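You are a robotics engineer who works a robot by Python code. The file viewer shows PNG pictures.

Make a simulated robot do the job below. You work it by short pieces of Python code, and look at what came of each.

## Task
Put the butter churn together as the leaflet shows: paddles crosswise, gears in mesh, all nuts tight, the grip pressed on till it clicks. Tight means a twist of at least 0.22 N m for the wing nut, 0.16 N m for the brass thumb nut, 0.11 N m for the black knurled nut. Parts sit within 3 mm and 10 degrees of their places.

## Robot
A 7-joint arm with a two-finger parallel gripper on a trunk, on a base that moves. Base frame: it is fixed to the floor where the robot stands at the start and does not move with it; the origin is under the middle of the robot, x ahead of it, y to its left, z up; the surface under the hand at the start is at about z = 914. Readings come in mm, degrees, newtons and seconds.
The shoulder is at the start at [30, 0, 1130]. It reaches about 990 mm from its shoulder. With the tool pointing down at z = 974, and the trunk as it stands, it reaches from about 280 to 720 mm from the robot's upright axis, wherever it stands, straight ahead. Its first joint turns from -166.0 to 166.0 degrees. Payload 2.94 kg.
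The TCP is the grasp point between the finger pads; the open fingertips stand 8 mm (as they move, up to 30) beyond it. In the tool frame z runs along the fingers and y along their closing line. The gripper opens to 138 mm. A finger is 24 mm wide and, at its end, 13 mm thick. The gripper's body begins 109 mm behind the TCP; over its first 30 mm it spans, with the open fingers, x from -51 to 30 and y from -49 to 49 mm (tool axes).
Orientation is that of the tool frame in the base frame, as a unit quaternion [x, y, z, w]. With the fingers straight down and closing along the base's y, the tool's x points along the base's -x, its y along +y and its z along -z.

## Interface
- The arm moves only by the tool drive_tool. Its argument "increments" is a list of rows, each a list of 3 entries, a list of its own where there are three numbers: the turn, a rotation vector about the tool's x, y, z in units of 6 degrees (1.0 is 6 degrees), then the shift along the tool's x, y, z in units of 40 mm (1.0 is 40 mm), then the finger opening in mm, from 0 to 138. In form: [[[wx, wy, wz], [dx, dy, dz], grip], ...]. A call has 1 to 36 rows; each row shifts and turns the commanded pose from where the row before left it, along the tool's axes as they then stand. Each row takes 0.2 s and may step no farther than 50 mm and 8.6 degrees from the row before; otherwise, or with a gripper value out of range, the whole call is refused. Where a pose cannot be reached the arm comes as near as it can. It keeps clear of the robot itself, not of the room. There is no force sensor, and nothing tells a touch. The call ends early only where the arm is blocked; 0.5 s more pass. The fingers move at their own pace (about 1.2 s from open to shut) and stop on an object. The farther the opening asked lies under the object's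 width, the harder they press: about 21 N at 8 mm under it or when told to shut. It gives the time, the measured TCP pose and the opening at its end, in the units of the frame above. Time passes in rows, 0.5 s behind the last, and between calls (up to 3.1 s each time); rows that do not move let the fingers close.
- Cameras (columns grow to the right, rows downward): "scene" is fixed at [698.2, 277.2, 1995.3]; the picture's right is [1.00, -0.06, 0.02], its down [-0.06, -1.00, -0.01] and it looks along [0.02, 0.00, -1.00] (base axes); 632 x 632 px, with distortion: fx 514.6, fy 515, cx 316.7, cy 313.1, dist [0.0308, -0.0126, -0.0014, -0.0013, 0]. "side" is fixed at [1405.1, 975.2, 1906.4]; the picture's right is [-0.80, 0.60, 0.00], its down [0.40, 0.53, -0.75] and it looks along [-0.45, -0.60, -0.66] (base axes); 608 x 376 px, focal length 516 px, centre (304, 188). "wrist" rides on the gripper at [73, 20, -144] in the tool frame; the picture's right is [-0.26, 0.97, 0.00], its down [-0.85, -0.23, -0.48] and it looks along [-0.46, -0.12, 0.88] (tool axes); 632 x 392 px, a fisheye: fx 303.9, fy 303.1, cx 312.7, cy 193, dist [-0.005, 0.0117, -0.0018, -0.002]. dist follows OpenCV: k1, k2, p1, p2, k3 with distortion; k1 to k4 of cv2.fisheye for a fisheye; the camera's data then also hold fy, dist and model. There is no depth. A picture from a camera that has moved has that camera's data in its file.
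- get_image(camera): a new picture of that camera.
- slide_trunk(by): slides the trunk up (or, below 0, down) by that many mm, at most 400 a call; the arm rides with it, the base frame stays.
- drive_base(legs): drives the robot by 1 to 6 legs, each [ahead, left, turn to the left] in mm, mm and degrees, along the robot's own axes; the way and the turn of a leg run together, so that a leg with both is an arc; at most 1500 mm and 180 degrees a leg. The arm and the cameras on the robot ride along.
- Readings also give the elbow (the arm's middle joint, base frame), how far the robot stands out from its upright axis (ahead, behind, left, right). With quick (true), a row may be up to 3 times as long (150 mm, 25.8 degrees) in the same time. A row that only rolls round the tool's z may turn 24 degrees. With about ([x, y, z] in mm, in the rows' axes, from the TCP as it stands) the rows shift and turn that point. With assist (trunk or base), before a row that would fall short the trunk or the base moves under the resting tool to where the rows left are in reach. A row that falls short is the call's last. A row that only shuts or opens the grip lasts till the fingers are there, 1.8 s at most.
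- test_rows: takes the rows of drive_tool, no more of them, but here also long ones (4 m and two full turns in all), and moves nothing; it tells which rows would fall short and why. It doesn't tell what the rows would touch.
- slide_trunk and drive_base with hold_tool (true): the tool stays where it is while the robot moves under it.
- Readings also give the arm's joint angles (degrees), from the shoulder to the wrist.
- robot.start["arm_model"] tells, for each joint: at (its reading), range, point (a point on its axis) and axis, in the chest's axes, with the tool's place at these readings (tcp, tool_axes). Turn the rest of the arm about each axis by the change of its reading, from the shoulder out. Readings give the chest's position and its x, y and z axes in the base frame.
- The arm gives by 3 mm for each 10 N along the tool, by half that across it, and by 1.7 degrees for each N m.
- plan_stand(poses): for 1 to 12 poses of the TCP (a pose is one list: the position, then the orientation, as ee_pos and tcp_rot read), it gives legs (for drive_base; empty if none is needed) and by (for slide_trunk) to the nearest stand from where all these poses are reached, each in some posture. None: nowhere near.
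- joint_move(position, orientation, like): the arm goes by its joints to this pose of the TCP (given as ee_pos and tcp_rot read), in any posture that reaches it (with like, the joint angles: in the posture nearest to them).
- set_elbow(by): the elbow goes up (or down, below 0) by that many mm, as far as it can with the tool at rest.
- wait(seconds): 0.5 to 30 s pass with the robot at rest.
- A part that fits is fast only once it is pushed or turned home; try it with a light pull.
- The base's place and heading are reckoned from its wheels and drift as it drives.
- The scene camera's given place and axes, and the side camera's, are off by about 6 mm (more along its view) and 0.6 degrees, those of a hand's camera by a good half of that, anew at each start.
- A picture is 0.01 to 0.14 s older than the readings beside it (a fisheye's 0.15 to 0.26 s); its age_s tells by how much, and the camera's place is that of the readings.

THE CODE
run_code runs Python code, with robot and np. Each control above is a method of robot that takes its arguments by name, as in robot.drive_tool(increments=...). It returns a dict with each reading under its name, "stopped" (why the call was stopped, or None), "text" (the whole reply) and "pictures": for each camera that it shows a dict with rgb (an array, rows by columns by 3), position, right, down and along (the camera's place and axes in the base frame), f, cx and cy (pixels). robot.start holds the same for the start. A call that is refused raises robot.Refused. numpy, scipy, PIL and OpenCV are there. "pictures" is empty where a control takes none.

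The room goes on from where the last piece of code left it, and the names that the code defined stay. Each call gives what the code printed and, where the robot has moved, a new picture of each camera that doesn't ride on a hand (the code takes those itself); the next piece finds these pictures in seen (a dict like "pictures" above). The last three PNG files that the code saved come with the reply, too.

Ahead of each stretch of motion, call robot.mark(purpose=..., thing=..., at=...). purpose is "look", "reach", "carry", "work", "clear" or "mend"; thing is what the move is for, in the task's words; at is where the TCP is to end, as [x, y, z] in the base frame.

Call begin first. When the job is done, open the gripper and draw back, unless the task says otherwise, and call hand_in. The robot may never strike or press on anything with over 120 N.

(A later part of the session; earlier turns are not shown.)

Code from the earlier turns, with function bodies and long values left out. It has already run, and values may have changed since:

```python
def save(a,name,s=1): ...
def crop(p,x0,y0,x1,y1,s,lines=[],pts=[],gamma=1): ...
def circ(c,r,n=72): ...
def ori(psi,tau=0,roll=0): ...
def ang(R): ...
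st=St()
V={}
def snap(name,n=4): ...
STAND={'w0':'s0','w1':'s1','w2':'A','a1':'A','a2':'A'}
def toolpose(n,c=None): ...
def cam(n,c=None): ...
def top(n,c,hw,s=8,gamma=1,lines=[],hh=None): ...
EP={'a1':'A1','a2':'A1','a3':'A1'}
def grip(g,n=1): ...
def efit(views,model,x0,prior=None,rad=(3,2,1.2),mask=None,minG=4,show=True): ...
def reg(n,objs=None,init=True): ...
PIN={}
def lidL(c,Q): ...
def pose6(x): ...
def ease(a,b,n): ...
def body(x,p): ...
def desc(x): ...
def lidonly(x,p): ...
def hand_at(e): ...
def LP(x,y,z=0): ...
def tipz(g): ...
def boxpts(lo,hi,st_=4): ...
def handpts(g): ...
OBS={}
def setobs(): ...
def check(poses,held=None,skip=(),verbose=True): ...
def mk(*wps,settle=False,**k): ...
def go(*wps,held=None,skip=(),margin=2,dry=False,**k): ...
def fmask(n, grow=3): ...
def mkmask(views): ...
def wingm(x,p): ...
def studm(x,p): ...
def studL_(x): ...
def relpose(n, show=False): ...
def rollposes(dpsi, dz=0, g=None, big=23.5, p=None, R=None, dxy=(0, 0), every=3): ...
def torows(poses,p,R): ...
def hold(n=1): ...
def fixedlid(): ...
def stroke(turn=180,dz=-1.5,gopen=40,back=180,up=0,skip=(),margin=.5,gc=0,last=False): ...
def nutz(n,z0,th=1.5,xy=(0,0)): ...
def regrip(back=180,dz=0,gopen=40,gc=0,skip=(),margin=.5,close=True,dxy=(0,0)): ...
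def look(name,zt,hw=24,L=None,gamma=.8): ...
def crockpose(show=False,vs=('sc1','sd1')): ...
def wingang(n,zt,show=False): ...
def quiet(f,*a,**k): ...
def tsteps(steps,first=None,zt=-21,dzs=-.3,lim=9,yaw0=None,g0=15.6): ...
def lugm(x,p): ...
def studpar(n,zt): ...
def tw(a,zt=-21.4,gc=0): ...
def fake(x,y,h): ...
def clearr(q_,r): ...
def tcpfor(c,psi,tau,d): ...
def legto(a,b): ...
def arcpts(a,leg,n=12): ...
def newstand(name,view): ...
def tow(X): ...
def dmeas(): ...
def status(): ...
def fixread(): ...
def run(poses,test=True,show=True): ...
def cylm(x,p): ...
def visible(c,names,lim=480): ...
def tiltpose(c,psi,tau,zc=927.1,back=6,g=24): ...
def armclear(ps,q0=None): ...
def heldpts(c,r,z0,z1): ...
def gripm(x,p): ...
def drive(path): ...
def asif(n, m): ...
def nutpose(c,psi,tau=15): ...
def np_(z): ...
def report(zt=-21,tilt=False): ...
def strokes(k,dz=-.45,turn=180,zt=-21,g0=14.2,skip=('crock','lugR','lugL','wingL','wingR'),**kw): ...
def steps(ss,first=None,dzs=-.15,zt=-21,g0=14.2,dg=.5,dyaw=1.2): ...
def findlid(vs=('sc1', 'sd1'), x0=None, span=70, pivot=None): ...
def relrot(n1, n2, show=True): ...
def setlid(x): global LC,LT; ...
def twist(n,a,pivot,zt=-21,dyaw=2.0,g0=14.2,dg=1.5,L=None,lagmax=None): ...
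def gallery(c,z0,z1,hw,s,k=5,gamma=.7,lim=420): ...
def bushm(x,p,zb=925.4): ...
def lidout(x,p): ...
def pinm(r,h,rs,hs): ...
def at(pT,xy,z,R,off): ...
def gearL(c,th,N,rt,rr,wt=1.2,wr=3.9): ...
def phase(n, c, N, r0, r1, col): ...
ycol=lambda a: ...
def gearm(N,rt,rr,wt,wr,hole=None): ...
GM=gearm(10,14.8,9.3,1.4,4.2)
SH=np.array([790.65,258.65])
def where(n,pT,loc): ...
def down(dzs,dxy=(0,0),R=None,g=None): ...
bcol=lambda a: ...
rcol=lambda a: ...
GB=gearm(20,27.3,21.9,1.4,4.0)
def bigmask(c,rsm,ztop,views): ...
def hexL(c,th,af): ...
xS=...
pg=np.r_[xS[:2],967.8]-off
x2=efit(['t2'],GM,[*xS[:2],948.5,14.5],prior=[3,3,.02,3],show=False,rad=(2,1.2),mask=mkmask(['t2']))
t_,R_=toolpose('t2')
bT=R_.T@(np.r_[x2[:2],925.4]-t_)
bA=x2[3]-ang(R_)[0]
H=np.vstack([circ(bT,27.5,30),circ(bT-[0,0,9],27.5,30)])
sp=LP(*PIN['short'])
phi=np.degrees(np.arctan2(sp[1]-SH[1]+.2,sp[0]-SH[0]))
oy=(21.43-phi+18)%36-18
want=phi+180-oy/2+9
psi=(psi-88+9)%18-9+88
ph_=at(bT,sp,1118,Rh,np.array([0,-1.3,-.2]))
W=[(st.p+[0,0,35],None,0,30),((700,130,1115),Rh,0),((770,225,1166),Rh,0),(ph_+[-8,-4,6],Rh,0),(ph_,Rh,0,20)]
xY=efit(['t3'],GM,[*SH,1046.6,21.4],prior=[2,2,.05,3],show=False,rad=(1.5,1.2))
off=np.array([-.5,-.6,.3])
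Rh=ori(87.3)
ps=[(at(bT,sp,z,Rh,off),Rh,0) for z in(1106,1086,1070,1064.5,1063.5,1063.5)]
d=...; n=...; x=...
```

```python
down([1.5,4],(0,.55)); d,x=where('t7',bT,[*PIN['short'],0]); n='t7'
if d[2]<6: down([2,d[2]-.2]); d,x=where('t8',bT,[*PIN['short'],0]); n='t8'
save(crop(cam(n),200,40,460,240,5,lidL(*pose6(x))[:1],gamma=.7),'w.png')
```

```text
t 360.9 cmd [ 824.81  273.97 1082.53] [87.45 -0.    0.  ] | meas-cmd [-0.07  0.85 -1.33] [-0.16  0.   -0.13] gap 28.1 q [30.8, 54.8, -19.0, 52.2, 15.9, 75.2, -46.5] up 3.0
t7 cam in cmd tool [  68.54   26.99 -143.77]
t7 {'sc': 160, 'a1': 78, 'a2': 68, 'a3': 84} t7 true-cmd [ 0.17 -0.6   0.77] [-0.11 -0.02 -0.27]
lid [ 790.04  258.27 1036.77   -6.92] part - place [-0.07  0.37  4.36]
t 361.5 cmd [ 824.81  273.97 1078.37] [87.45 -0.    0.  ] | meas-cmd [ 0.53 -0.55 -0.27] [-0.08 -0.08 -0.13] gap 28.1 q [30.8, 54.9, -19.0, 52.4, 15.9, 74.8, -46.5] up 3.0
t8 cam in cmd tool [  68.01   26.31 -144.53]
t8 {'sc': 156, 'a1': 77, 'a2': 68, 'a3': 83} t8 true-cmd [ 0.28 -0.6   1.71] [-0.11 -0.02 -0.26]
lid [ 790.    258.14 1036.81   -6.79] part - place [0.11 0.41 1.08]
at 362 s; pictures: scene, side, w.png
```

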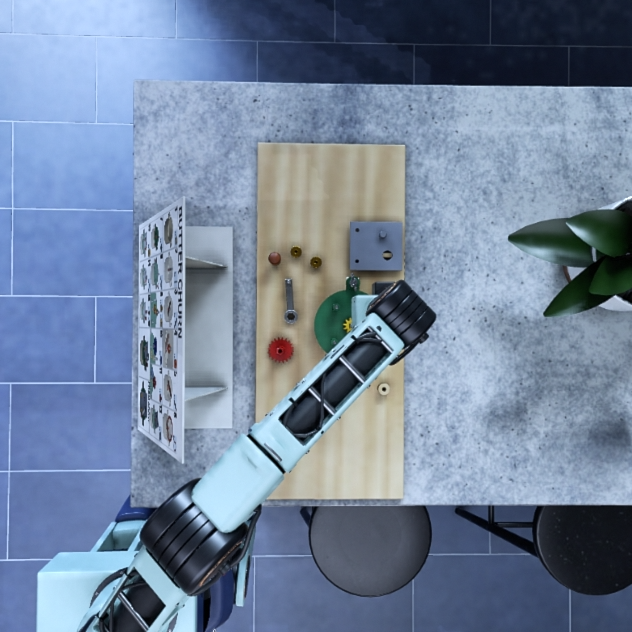

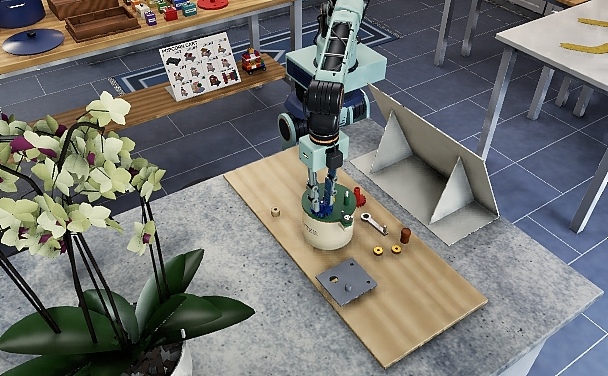

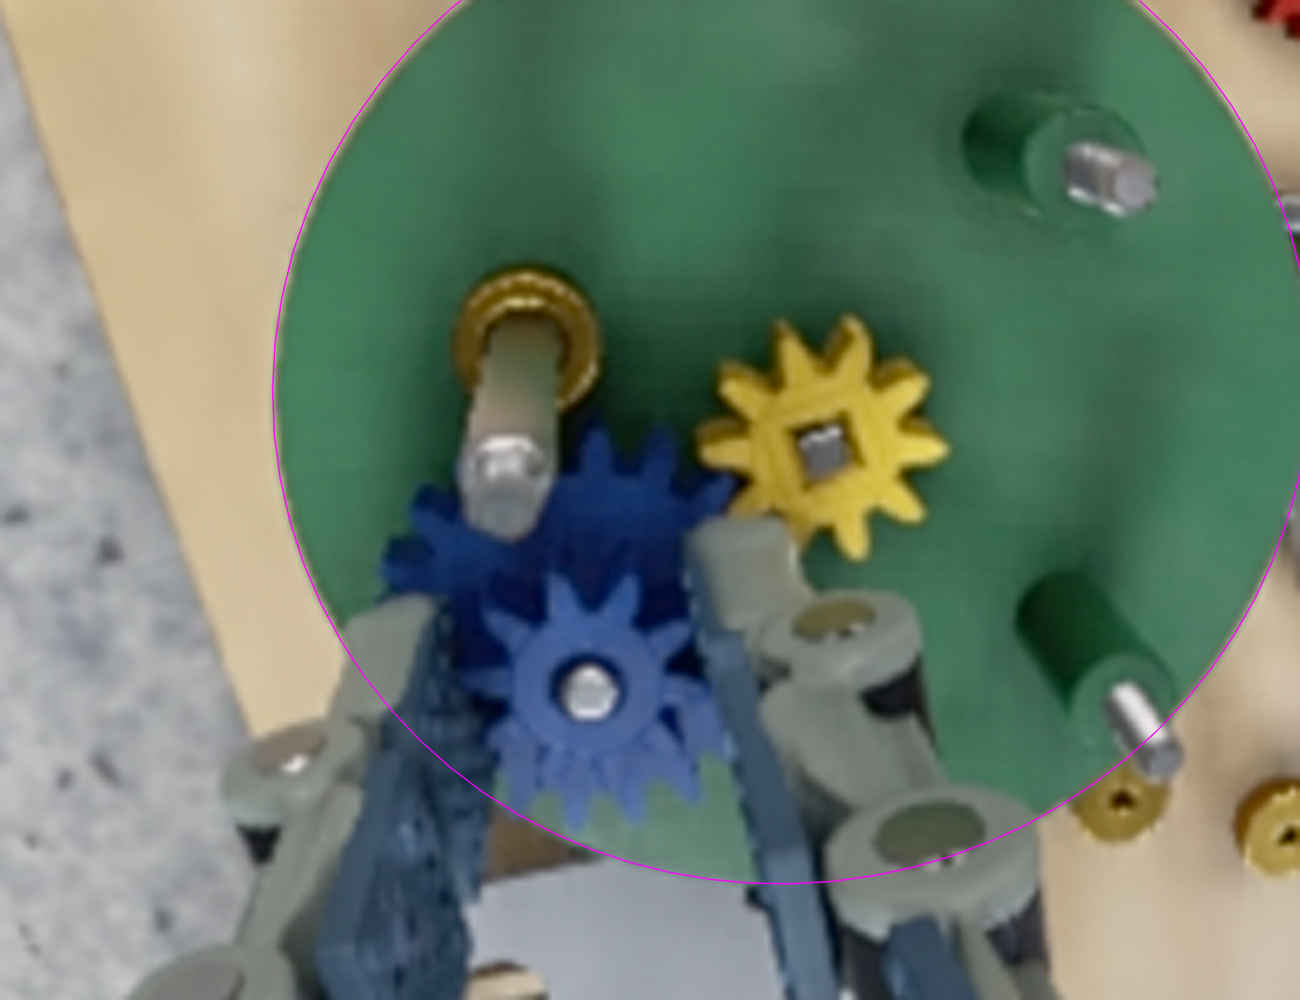

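```python
robot.mark(purpose='clear',thing='blue gear',at=(st.p+[0,0,50]).tolist())
p=st.p+[0,0,1.5]; run([(p,st.R,0),(p,st.R,35)])
OBS['blueon']=(*sp[:2],27.5,1046); OBS['bluehubon']=(*sp[:2],15,1060)
RG=np.array([654.3,214.6])
W=[(st.p+[0,0,48],None,35,26),((770,272,1142),ori(78),35),((680,228,1105),ori(58),35),((*RG,1022),ori(50),35,30)]
armclear(mk(*W))
robot.mark(purpose='reach',thing='red gear',at=[*RG,975])
go(*W,skip=('crock','blueon','bluehubon','short'),settle=True,margin=5)
snap('u1'); reg('u1',['board']); quiet(fixedlid)
vr=['u1','e3','q6','s2']; xR=efit(vr,GB,[*RG,934.5,7.6],prior=[2,2,2,3],show=False,rad=(1.5,1.2),mask=bigmask([*RG,934],10,975,vr)); print(xR)
def holem(x,p): return [circ(x[:3],x[3],32)]
xH=efit(vr,holem,[*RG,974,4.3],prior=[2,2,3,1],show=False); print(xH)
print('yellow',phase('sc1',[*SH,1046.6],10,10.5,13.5,ycol),'blue small',phase('sc1',[*sp[:2],1059.6],10,10.5,13.5,bcol),'big',phase('sc1',[*sp[:2],1045.6],20,23,26,lambda a:a[...,2]-a[...,1]))
save(np.hstack([top('u1',xR[:3],32,12,gamma=.6,lines=[gearL(xR[:3],xR[3],20,27.3,21.9,1.4,4),hexL(xH[:3],28.6,14),circ(xH[:3],xH[3])]),top('sc1',[*LP(15,5)[:2],1046.6],48,8,gamma=.7)]),'w.png')
```

```text
t 362.3 cmd [ 824.81  273.97 1079.87] [87.45 -0.    0.  ] | meas-cmd [ 0.23 -0.55 -0.37] [-0.16  0.   -0.13] gap 35.7 q [30.7, 54.8, -19.0, 52.7, 15.8, 74.7, -46.5] up 3.0
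arm axis to leaflet 150.0 max reach 674 end q [ 10.  36. -26. 100.  20.  48.  -8.]
clearance: shaft 9.2@1, yon 9.4@1, pstudR 14.2@6, tall 15.6@4, redhub 18.1@11, pstudL 18.4@1 of 12
t 364.8 cmd [ 654.3  214.6 1022. ] [50. -0.  0.] | meas-cmd [-0.09  0.21 -1.4 ] [ 0.05 -0.1  -0.13] gap 35.7 q [8.6, 36.5, -27.3, 100.2, 21.2, 48.4, -8.3] up 3.0
u1 cam in cmd tool [  73.85   28.89 -143.6 ]
u1 {'sc': 74, 'a1': 60, 'a2': 24, 'a3': 12} u1 true-cmd [ 1.43 -0.39  1.27] [-0.03 -0.21  0.1 ]
[653.9  214.66 935.95   7.85]
[653.77 214.75 973.79   4.35]
yellow (np.float64(-14.823917976092511), np.float64(16.432534820325884)) blue small (np.float64(15.295693983646947), np.float64(17.52320989330573)) big (np.float64(-2.623790437684492), np.float64(3.9214652778952934))
at 365 s; pictures: scene, side, w.png
```

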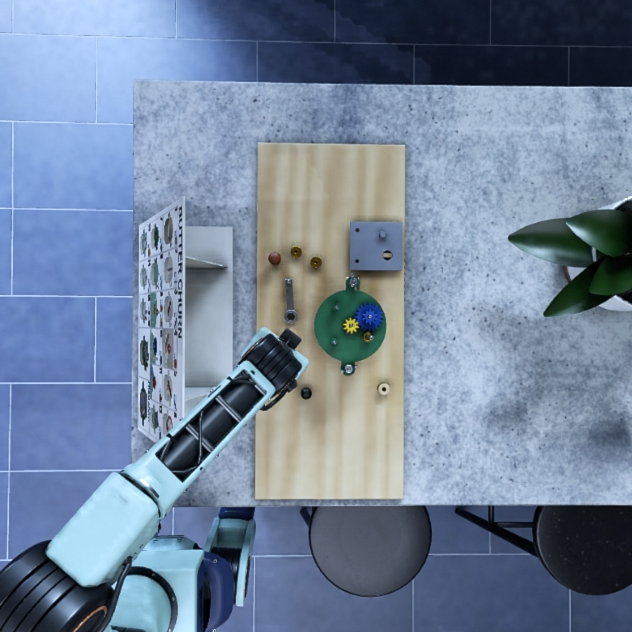

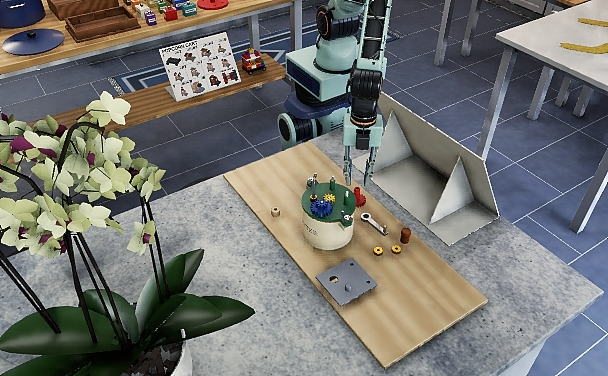

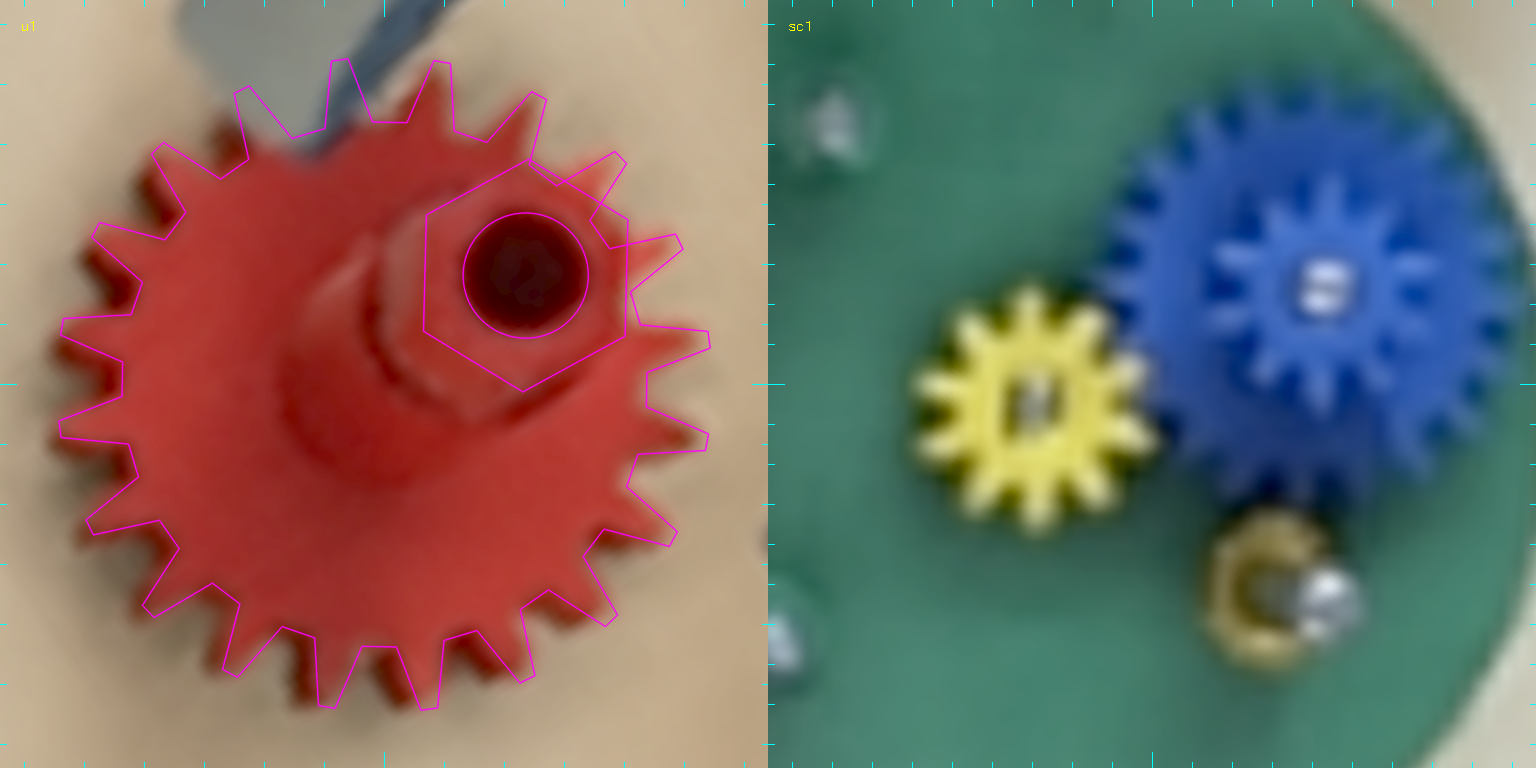

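```python
off=np.array([1.1,-.4,.6]); RG=np.array([653.8,214.72]); pg=np.r_[RG,975]-off
go((pg+[0,0,14],ori(50),32,24),(pg,ori(50),32,13),skip=('redhub',),margin=3)
grip(0)
snap('u2'); reg('u2',['board'])
xH2=efit(['u2'],holem,[*RG,973.8,4.35],prior=[2,2,.02,.3],show=False); x2=efit(['u2'],GB,[*xH2[:2],934.6,7.85],prior=[.5,.5,1,3],show=False,rad=(1.5,1.2),mask=bigmask([*RG,934],10,975,['u2']))
t_,R_=toolpose('u2'); rT=R_.T@(np.r_[xH2[:2],925.4]-t_); rA=x2[3]-ang(R_)[0]; print(xH2,x2,rT,rA)
save(top('u2',x2[:3],34,12,gamma=.6,lines=[gearL(x2[:3],x2[3],20,27.3,21.9,1.4,4),hexL(xH2[:3],x2[3]+21,14),circ(xH2[:3],xH2[3])]),'w.png')
```

```text
clearance: red 10.4@4, board 19.0@4, pstudR 31.6@4, postR 33.8@4, crankhub 42.7@4, crock 44.0@4 of 4
t 365.9 cmd [652.7  215.12 974.4 ] [50. -0.  0.] | meas-cmd [ 0.21 -0.01 -1.  ] [-0.1  -0.05 -0.13] gap 32.8 q [10.4, 41.3, -24.7, 101.0, 23.6, 43.0, -10.0] up 3.0
t 366.7 cmd [652.7  215.12 974.4 ] [50. -0.  0.] | meas-cmd [ 0.21 -0.11 -0.7 ] [-0.06 -0.15 -0.13] gap 17.8 q [10.4, 41.2, -24.7, 101.0, 23.6, 42.9, -10.0] up 3.0
u2 cam in cmd tool [  73.54   28.49 -143.4 ]
u2 {'sc': 38, 'a1': 36, 'a2': 10, 'a3': 0} u2 true-cmd [ 0.88 -0.64 -0.79] [-0.05 -0.21 -0.28]
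[653.63 214.69 973.8    4.33] [653.61 214.37 936.27   7.81] [-0.1   0.26 48.2 ] -41.90915240114721
at 367 s; pictures: scene, side, w.png
```

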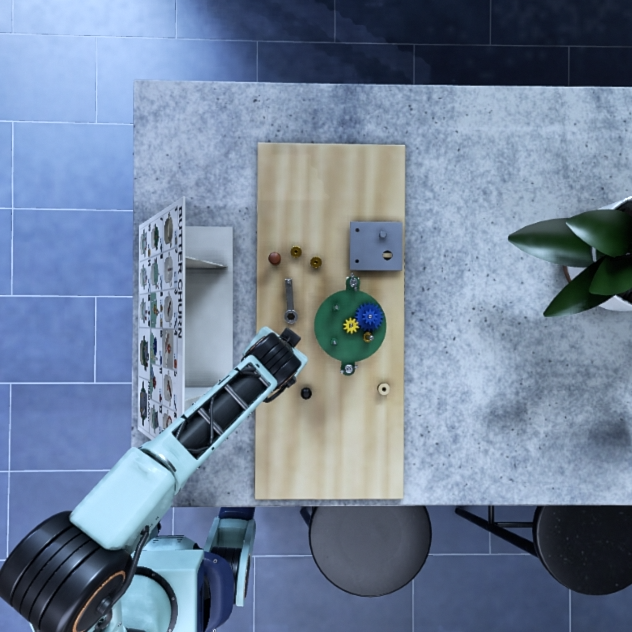

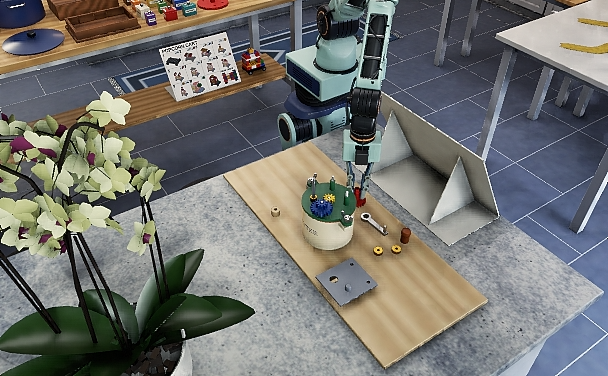

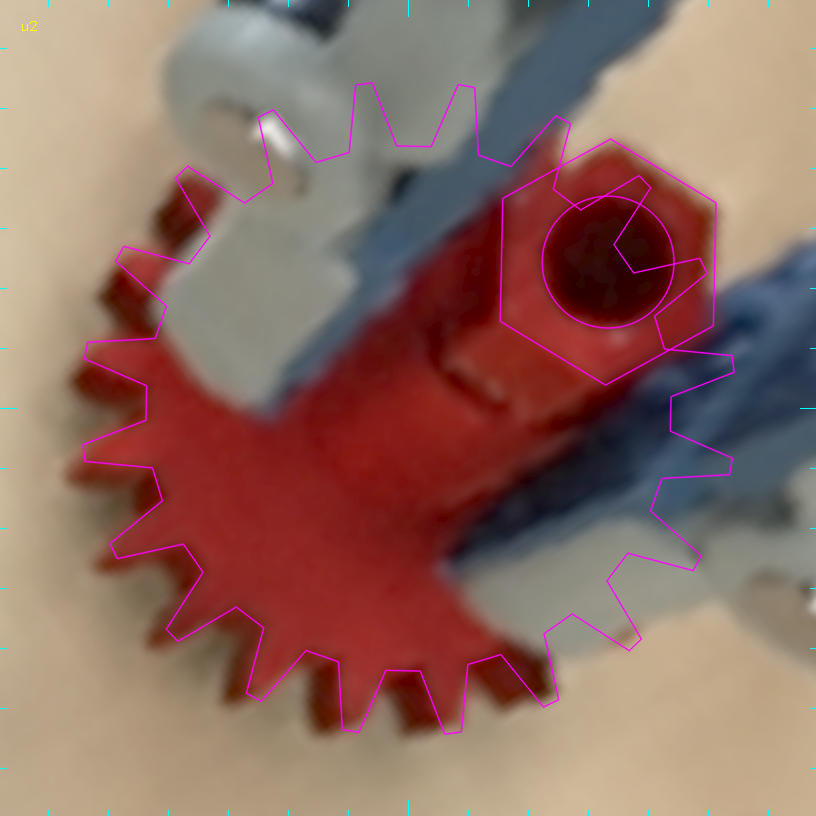

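```python
rT=np.array([-.05,.1,48.4]); del OBS['red'],OBS['redhub']; H=np.vstack([circ(rT,27.5,30),circ(rT-[0,0,9],27.5,30)])
setlid(np.array([790.07,258.2,1036.6,-6.75,0,0])); tp=LP(*PIN['tall']); sp=LP(*PIN['short'])
Rh=ori(132.4); ph_=at(rT,tp,1115,Rh,np.array([0,-1.0,-.2]))
W=[(st.p+[0,0,40],None,0,30),((672,216,1120),ori(80),0),((740,225,1175),ori(118),0),(ph_+[-10,-1,8],Rh,0),(ph_,Rh,0,20)]
armclear(mk(*W))
robot.mark(purpose='carry',thing='red gear',at=[tp[0],tp[1],1096])
go(*W,held=H,skip=('board',),settle=True,margin=6)
d,x=where('u3',rT,[*PIN['tall'],0])
save(crop(cam('u3'),200,40,460,240,5,lidL(*pose6(x))),'w.png')
```

```text
arm axis to leaflet 141.0 max reach 659 end q [ 35.  45. -13.  56.   9.  80. -91.]
clearance: tall 16.3@13, pstudR 28.6@9, crankhub 30.3@1, crock 35.6@5, postR 38.4@8, short 53.9@15 of 16
t 370.1 cmd [ 820.78  236.63 1163.6 ] [132.4  -0.    0. ] | meas-cmd [-0.19 -0.61 -0.8 ] [-0.09 -0.21 -0.13] gap 17.8 q [34.9, 44.5, -12.6, 56.5, 8.8, 79.6, -90.7] up 3.0
u3 cam in cmd tool [  65.12   21.12 -142.  ]
u3 {'sc': 199, 'a1': 64, 'a2': 40, 'a3': 96} u3 true-cmd [-0.62 -0.25  0.23] [ 0.05 -0.22 -0.13]
lid [ 790.33  258.07 1036.67   -6.49] part - place [-0.79  0.79 78.74]
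at 370 s; pictures: scene, side, w.png
```

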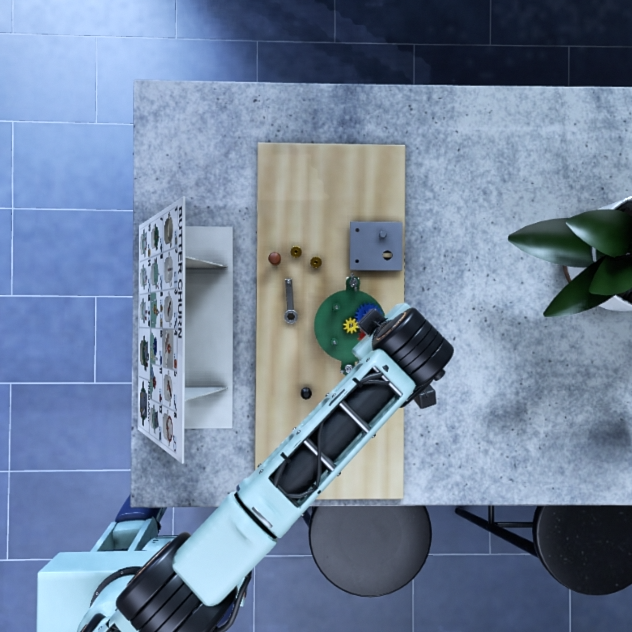

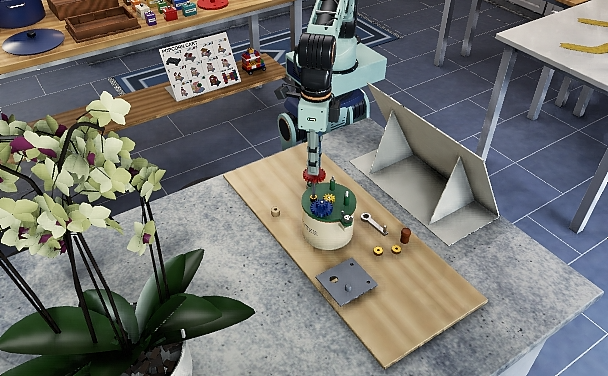

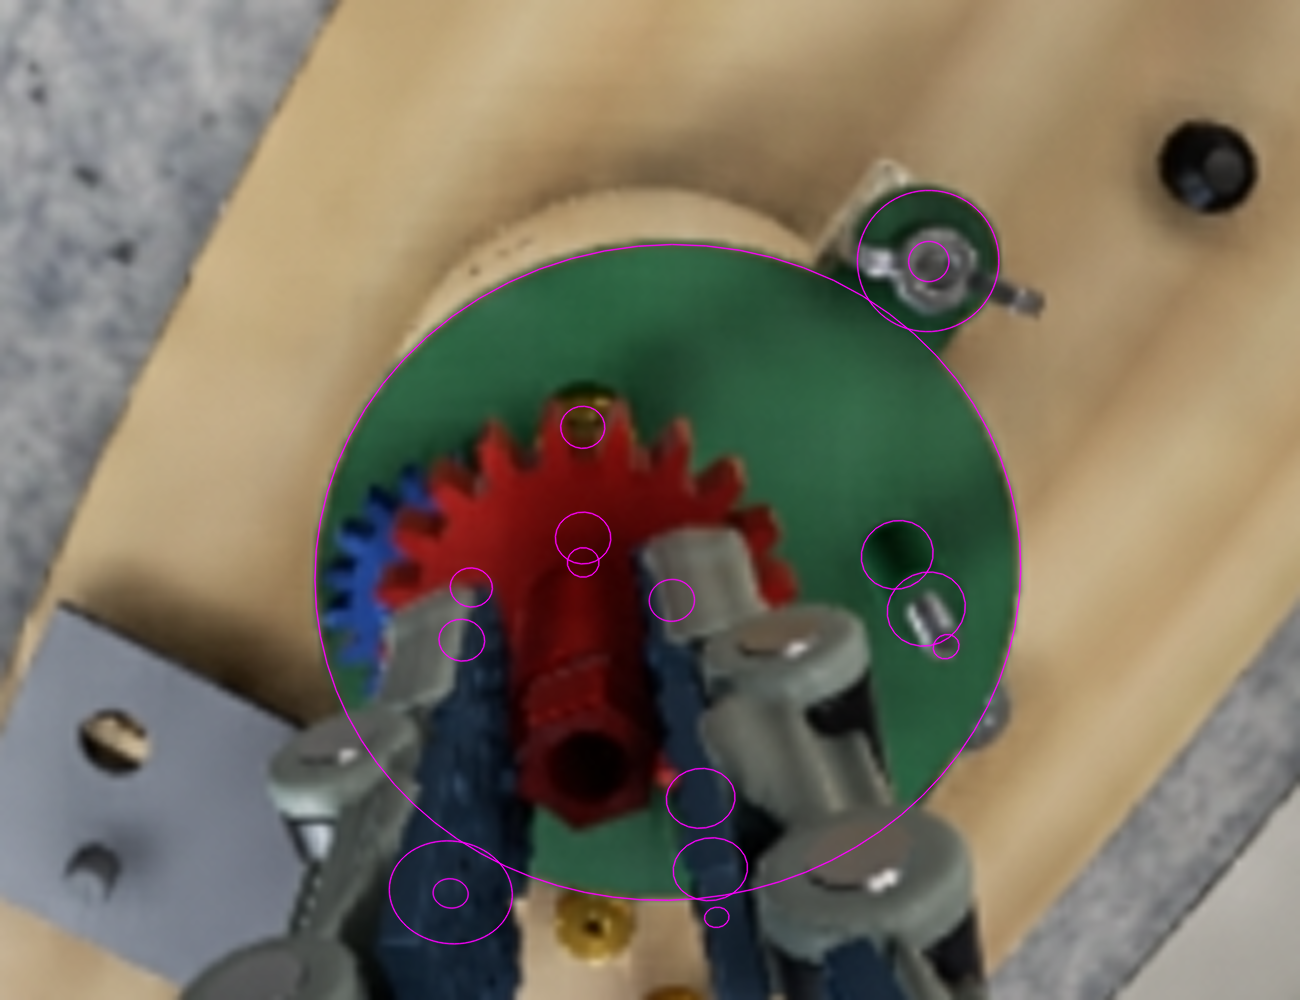

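```python
down([4,9,13,16],(.55,-.5)); d,x=where('u4',rT,[*PIN['tall'],0]); n='u4'
if d[2]<65 and np.hypot(*d[:2])<1.2:
    h=d[2]; down([1.5,4,9,18,28,h-26],-d[:2]*.7); d,x=where('u5',rT,[*PIN['tall'],0]); n='u5'
save(crop(cam(n),200,40,460,240,5,lidL(*pose6(x))[:1],gamma=.7),'w.png')
```

```text
t 371.4 cmd [ 821.33  236.13 1147.6 ] [132.4  -0.    0. ] | meas-cmd [ 0.46 -0.81 -0.3 ] [-0.09 -0.21 -0.23] gap 17.8 q [34.9, 44.8, -12.5, 58.7, 8.8, 77.2, -90.9] up 3.0
u4 cam in cmd tool [  65.51   22.62 -143.1 ]
u4 {'sc': 195, 'a1': 64, 'a2': 40, 'a3': 96} u4 true-cmd [ 0.01 -1.24 -0.4 ] [ 0.04 -0.23 -0.26]
lid [ 790.21  258.11 1036.59   -6.38] part - place [ 0.47 -0.81 62.2 ]
t 373.0 cmd [ 821.   236.7 1111.4] [132.4  -0.    0. ] | meas-cmd [ 0.89 -0.48 -2.  ] [-0.09 -0.21 -0.23] gap 17.8 q [34.8, 46.2, -12.0, 62.2, 8.9, 72.3, -91.1] up 3.0
u5 cam in cmd tool [  65.5    20.95 -144.3 ]
u5 {'sc': 179, 'a1': 62, 'a2': 38, 'a3': 95} u5 true-cmd [ 0.26 -1.54  1.61] [ 0.02 -0.23 -0.27]
lid [ 790.22  258.18 1036.5    -6.35] part - place [ 0.37 -0.65 28.09]
at 373 s; pictures: scene, side, w.png
```

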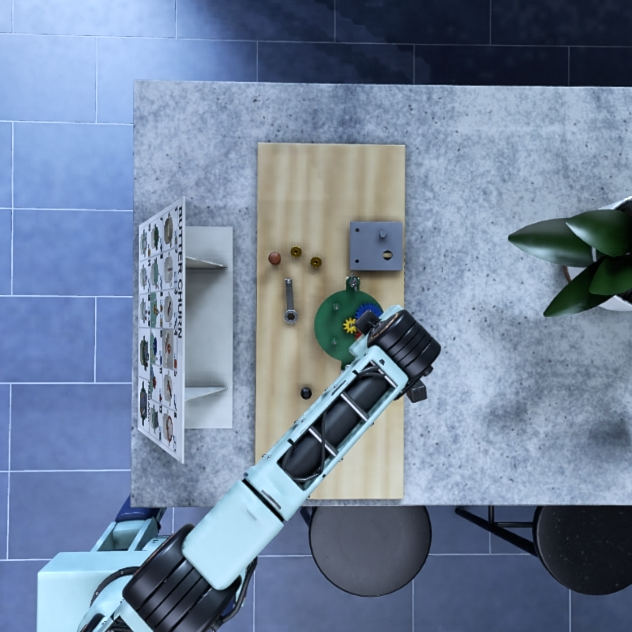

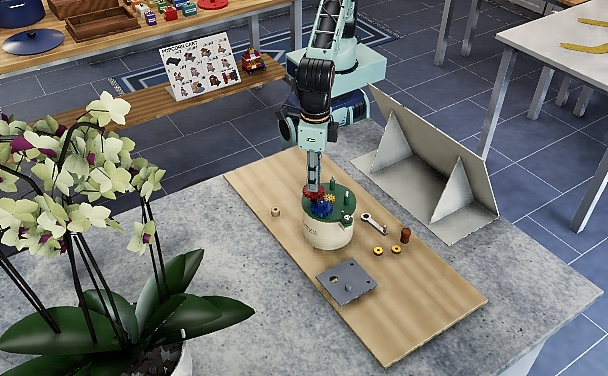

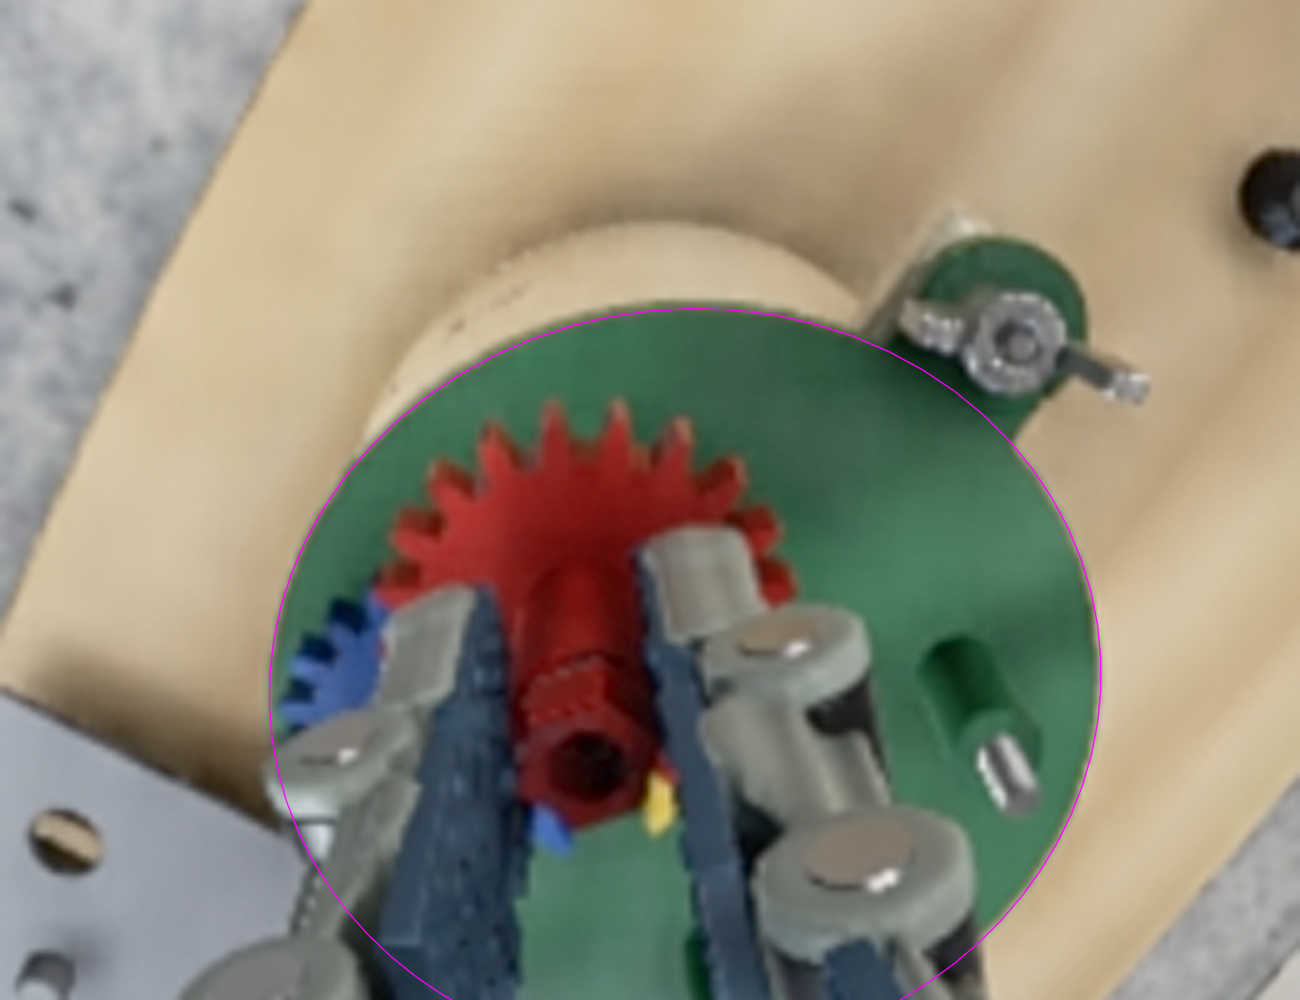

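```python
down([3,5,7,9],(.1,-.4)); d,x=where('u6',rT,[*PIN['tall'],0]); n='u6'
if d[2]<21.3:
    h=d[2]; down([3,6,h-10.6]); d,x=where('u7',rT,[*PIN['tall'],0]); n='u7'
save(crop(cam(n),200,40,460,240,5,lidL(*pose6(x))[:1],gamma=.7),'w.png')
```

```text
t 374.1 cmd [ 821.1  236.3 1102.4] [132.4  -0.    0. ] | meas-cmd [-0.81 -0.08 -0.8 ] [-0.09 -0.21 -0.23] gap 17.8 q [34.8, 46.6, -11.9, 62.9, 8.9, 71.2, -91.1] up 3.0
u6 cam in cmd tool [  64.3    24.05 -144.9 ]
u6 {'sc': 174, 'a1': 61, 'a2': 38, 'a3': 95} u6 true-cmd [ 0.19 -0.98  0.69] [ 0.04 -0.25 -0.27]
lid [ 790.06  258.07 1036.39   -6.43] part - place [ 0.6  -0.31 18.28]
t 375.0 cmd [ 821.1   236.3  1094.72] [132.4  -0.    0. ] | meas-cmd [0.49 0.02 2.38] [ 0.06 -0.15 -0.23] gap 17.8 q [34.9, 46.8, -11.8, 63.4, 9.0, 70.4, -91.2] up 3.0
u7 cam in cmd tool [  65.87   22.77 -145.68]
u7 {'sc': 168, 'a1': 58, 'a2': 38, 'a3': 95} u7 true-cmd [ 0.14 -0.88  2.  ] [ 0.1  -0.3  -0.26]
lid [ 790.1   258.2  1036.39   -6.27] part - place [ 0.49 -0.38 11.91]
at 375 s; pictures: scene, side, w.png
```

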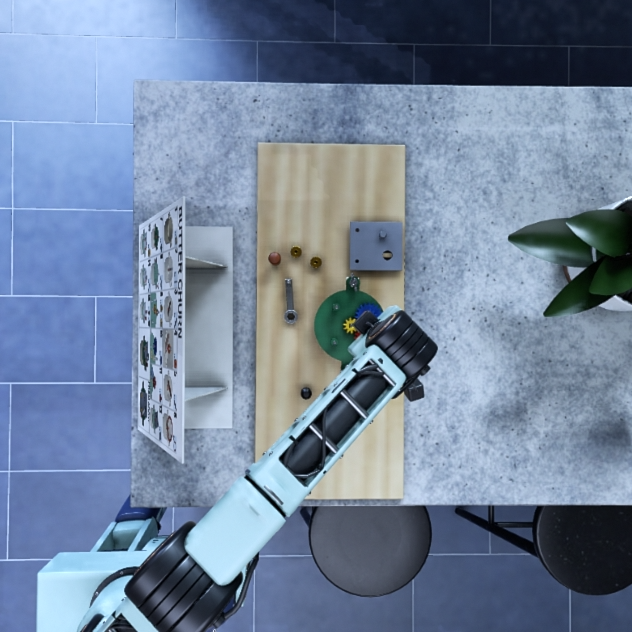

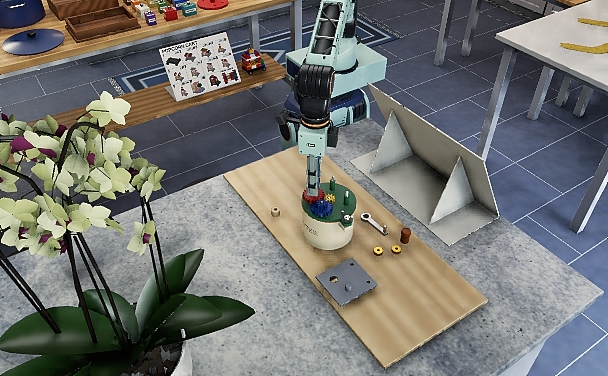

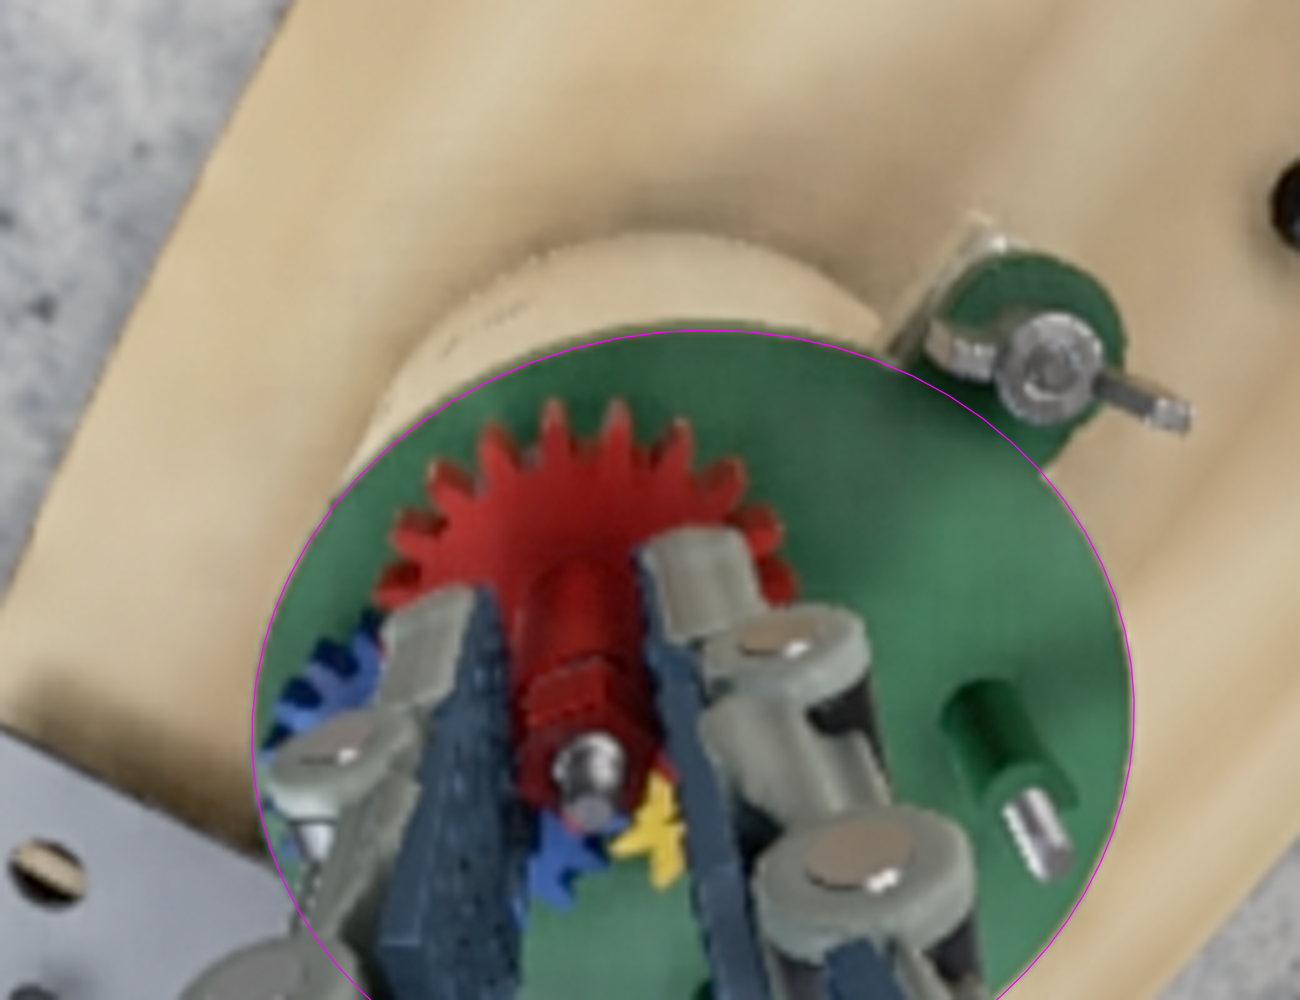

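View /workdir/runs/start0/l1.png

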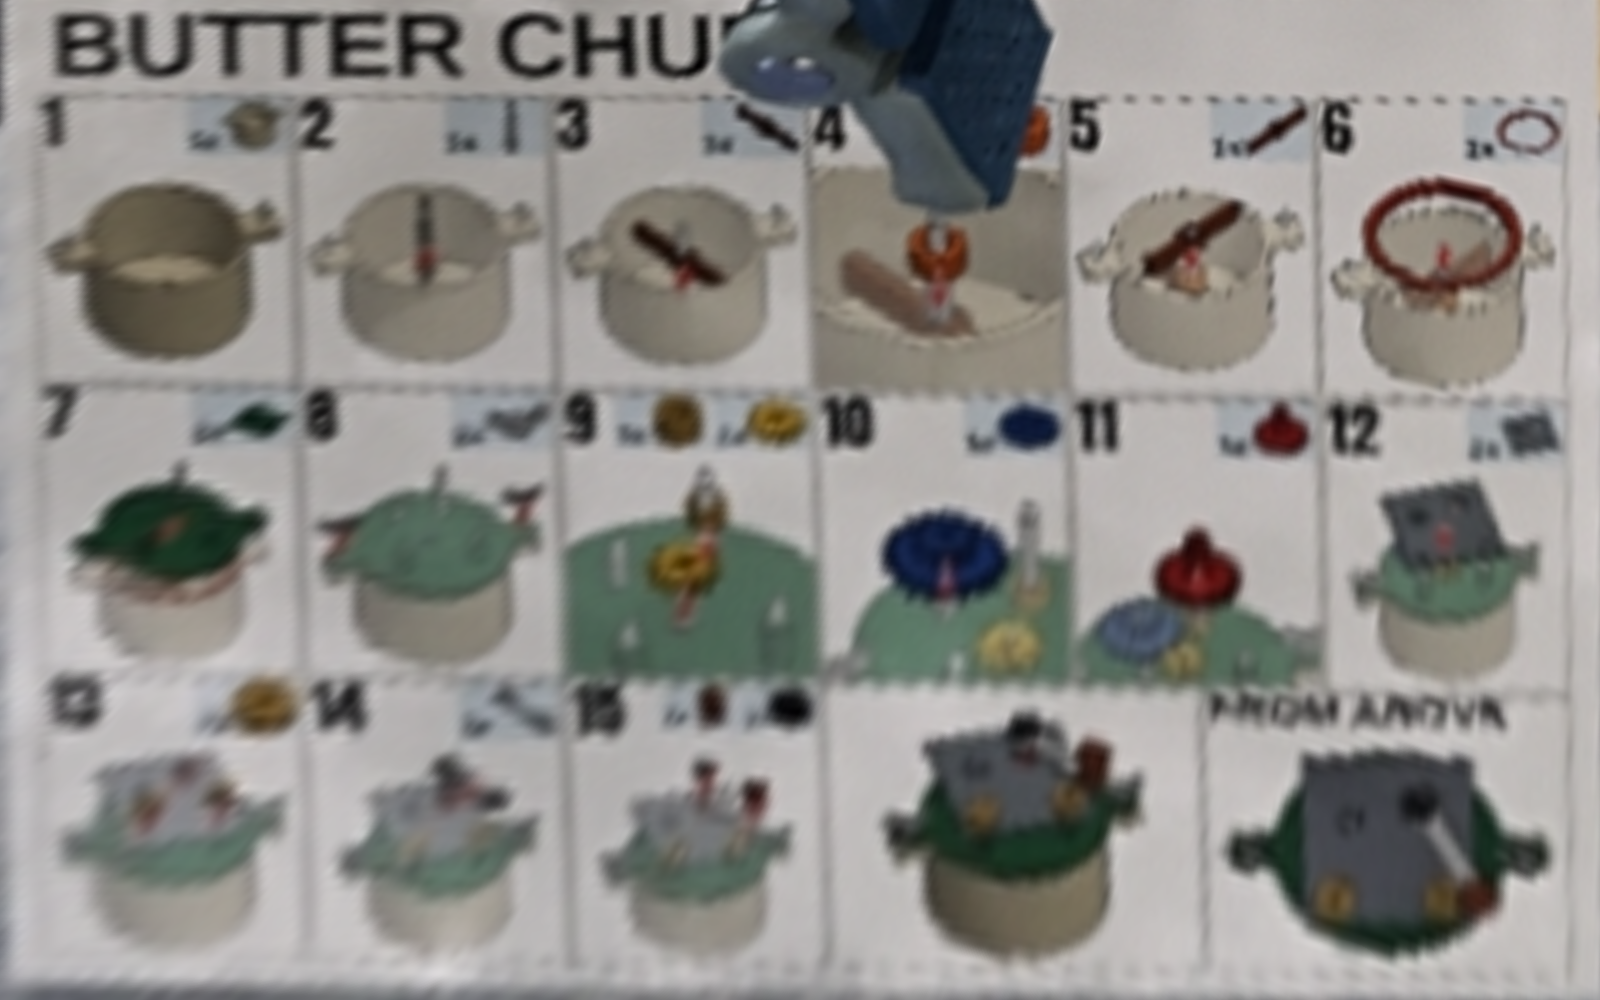

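View /workdir/runs/start0/l2.png

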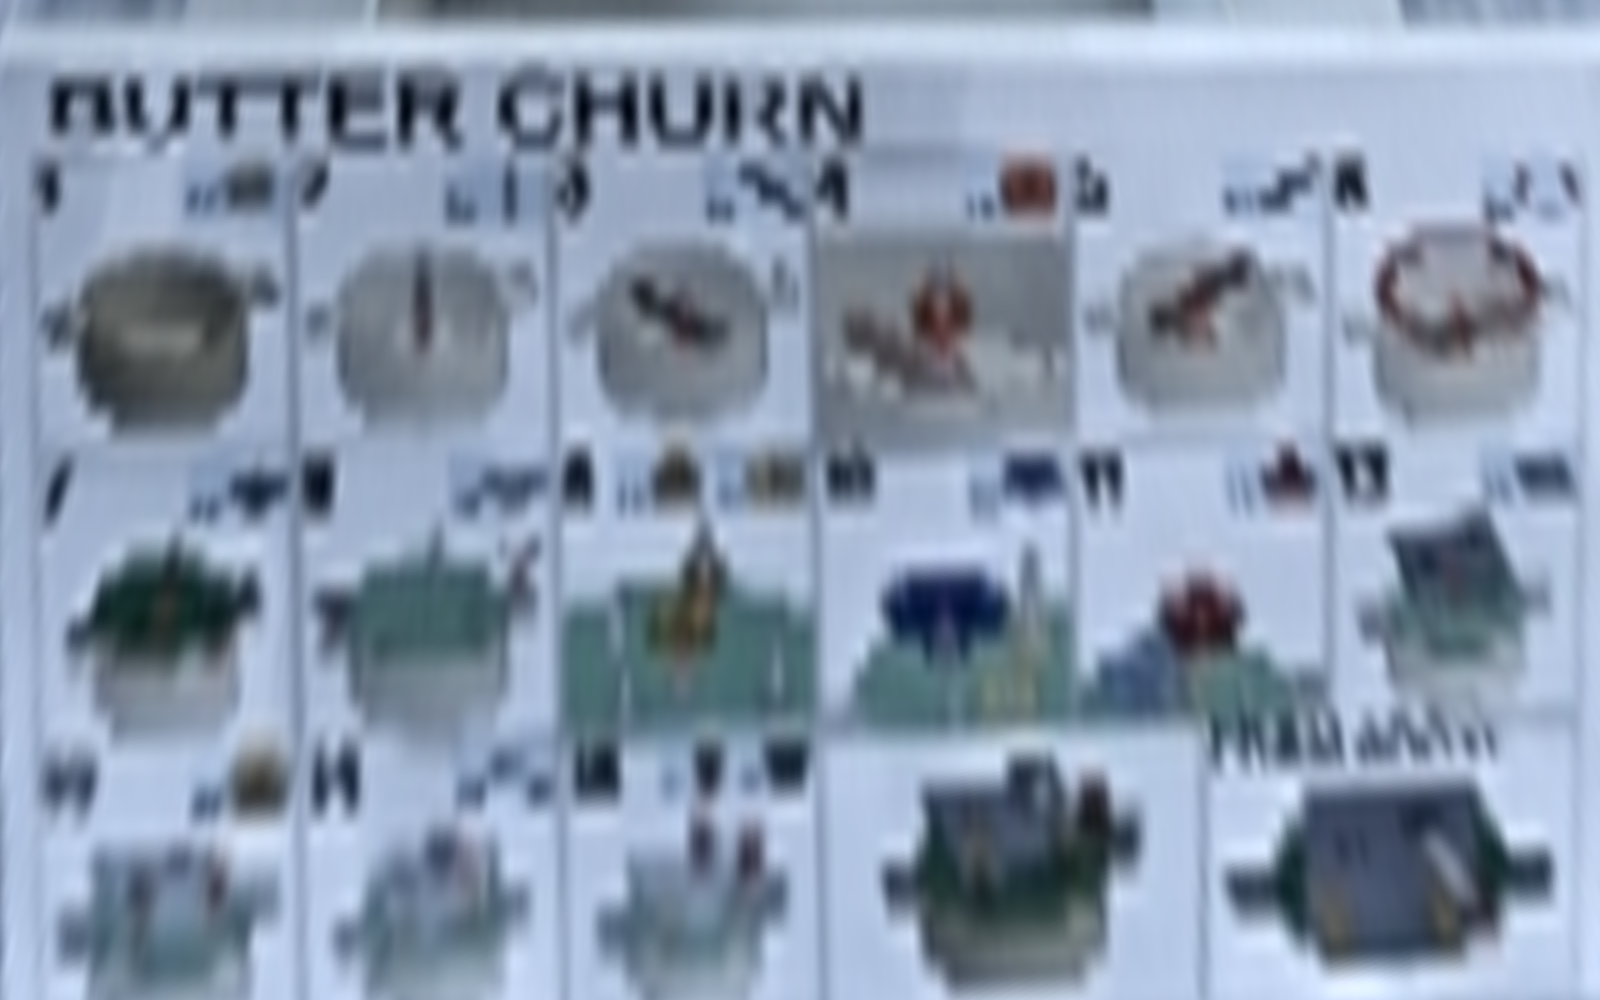

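```python
import inspect
fixedlid()
save(np.hstack([crop(V['sc1'],230,180,470,420,3),crop(V['sd1'],200,100,440,340,3)]),'s.png')
WV=[n for n in V if n in STAND and EP.get(n)=='B1']
print(WV)
allv=[n for n in V if n in STAND]
vv=visible([862,418,939.5],allv,520); print(vv)
print([(n,np.round(cam(n)['position'])) for n in vv])
```

```text
scene noise 1.118640661207833
side noise 1.083346223629612
['q1', 'q2', 'q3', 'q4', 'q5', 'q6', 'q7', 'q8', 'r1', 'r2', 'r3', 'r4', 'r5', 's1', 's2', 's3', 's4', 's5', 's6', 's7', 't1', 't2', 't3', 't4', 't5', 't6', 't7', 't8', 'u1', 'u2', 'u3', 'u4', 'u5', 'u6', 'u7']
['p2', 'm1', 'g0', 'n2', 'm2', 'n29', 'b3', 'n40', 'n39', 'n8', 'n38', 'm3', 'n6', 'n5', 'a9', 'm4', 'p6', 'f0', 'a8', 'b2', 'n4', 'f2', 's7', 's6', 'e3', 's5', 's4', 'e2', 'a4', 'q7', 'b1', 't8', 't7', 'f4', 't6', 't5', 'a3', 'q4', 't4', 'f3', 's3', 'q3', 't3', 'u1', 'q2', 'a5', 'a6', 'a7', 'a2']
[('p2', array([ 745.,  556., 1079.])), ('m1', array([ 743.,  349., 1138.])), ('g0', array([ 728.,  342., 1126.])), ('n2', array([ 739.,  330., 1139.])), ('m2', array([ 752.,  329., 1165.])), ('n29', array([ 837.,  403., 1208.])), ('b3', array([ 720.,  288., 1129.])), ('n40', array([ 823.,  411., 1207.])), ('n39', array([ 795.,  416., 1207.])), ('n8', array([ 840.,  401., 1216.])), ('n38', array([ 776.,  414., 1207.])), ('m3', array([ 765.,  316., 1185.])), ('n6', array([ 865.,  366., 1219.])), ('n5', array([ 866.,  365., 1223.])), ('a9', array([ 721.,  287., 1158.])), ('m4', array([ 839.,  224., 1159.])), ('p6', array([ 719.,  612., 1110.])), ('f0', array([ 600.,  451., 1089.])), ('a8', array([ 721.,  287., 1179.])), ('b2', array([ 721.,  287., 1180.])), ('n4', array([ 865.,  360., 1256.])), ('f2', array([ 600.,  447., 1128.])), ('s7', array([ 857.,  222., 1209.])), ('s6', array([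 857.,  223., 1211.])), ('e3', array([ 770.,  194., 1176.])), ('s5', array([ 857.,  223., 1217.])), ('s4', array([ 857.,  223., 1222.])), ('e2', array([ 769.,  194., 1191.])), ('a4', array([ 791.,  146., 1150.])), ('q7', array([ 792.,  246., 1243.])), ('b1', array([ 720.,  286., 1240.])), ('t8', array([ 803.,  201., 1220.])), ('t7', array([ 803.,  201., 1223.])), ('f4', array([ 688.,  182., 1152.])), ('t6', array([ 803.,  201., 1228.])), ('t5', array([ 803.,  201., 1233.])), ('a3', array([ 790.,  146., 1180.])), ('q4', array([ 863.,  168., 1213.])), ('t4', array([ 804.,  201., 1245.])), ('f3', array([ 686.,  182., 1177.])), ('s3', array([ 857.,  220., 1265.])), ('q3', array([ 680.,  152., 1192.])), ('t3', array([ 802.,  202., 1300.])), ('u1', array([ 594.,  170., 1163.])), ('q2', array([ 680.,  151., 1228.])), ('a5', array([ 773.,  172., 1288.])), ('a6', array([ 773.,  172., 1288.])), ('a7', array([ 773.,  173., 1289.])), ('a2', array([ 738.,   62., 1232.]))]
at 375 s; pictures: s.png
```

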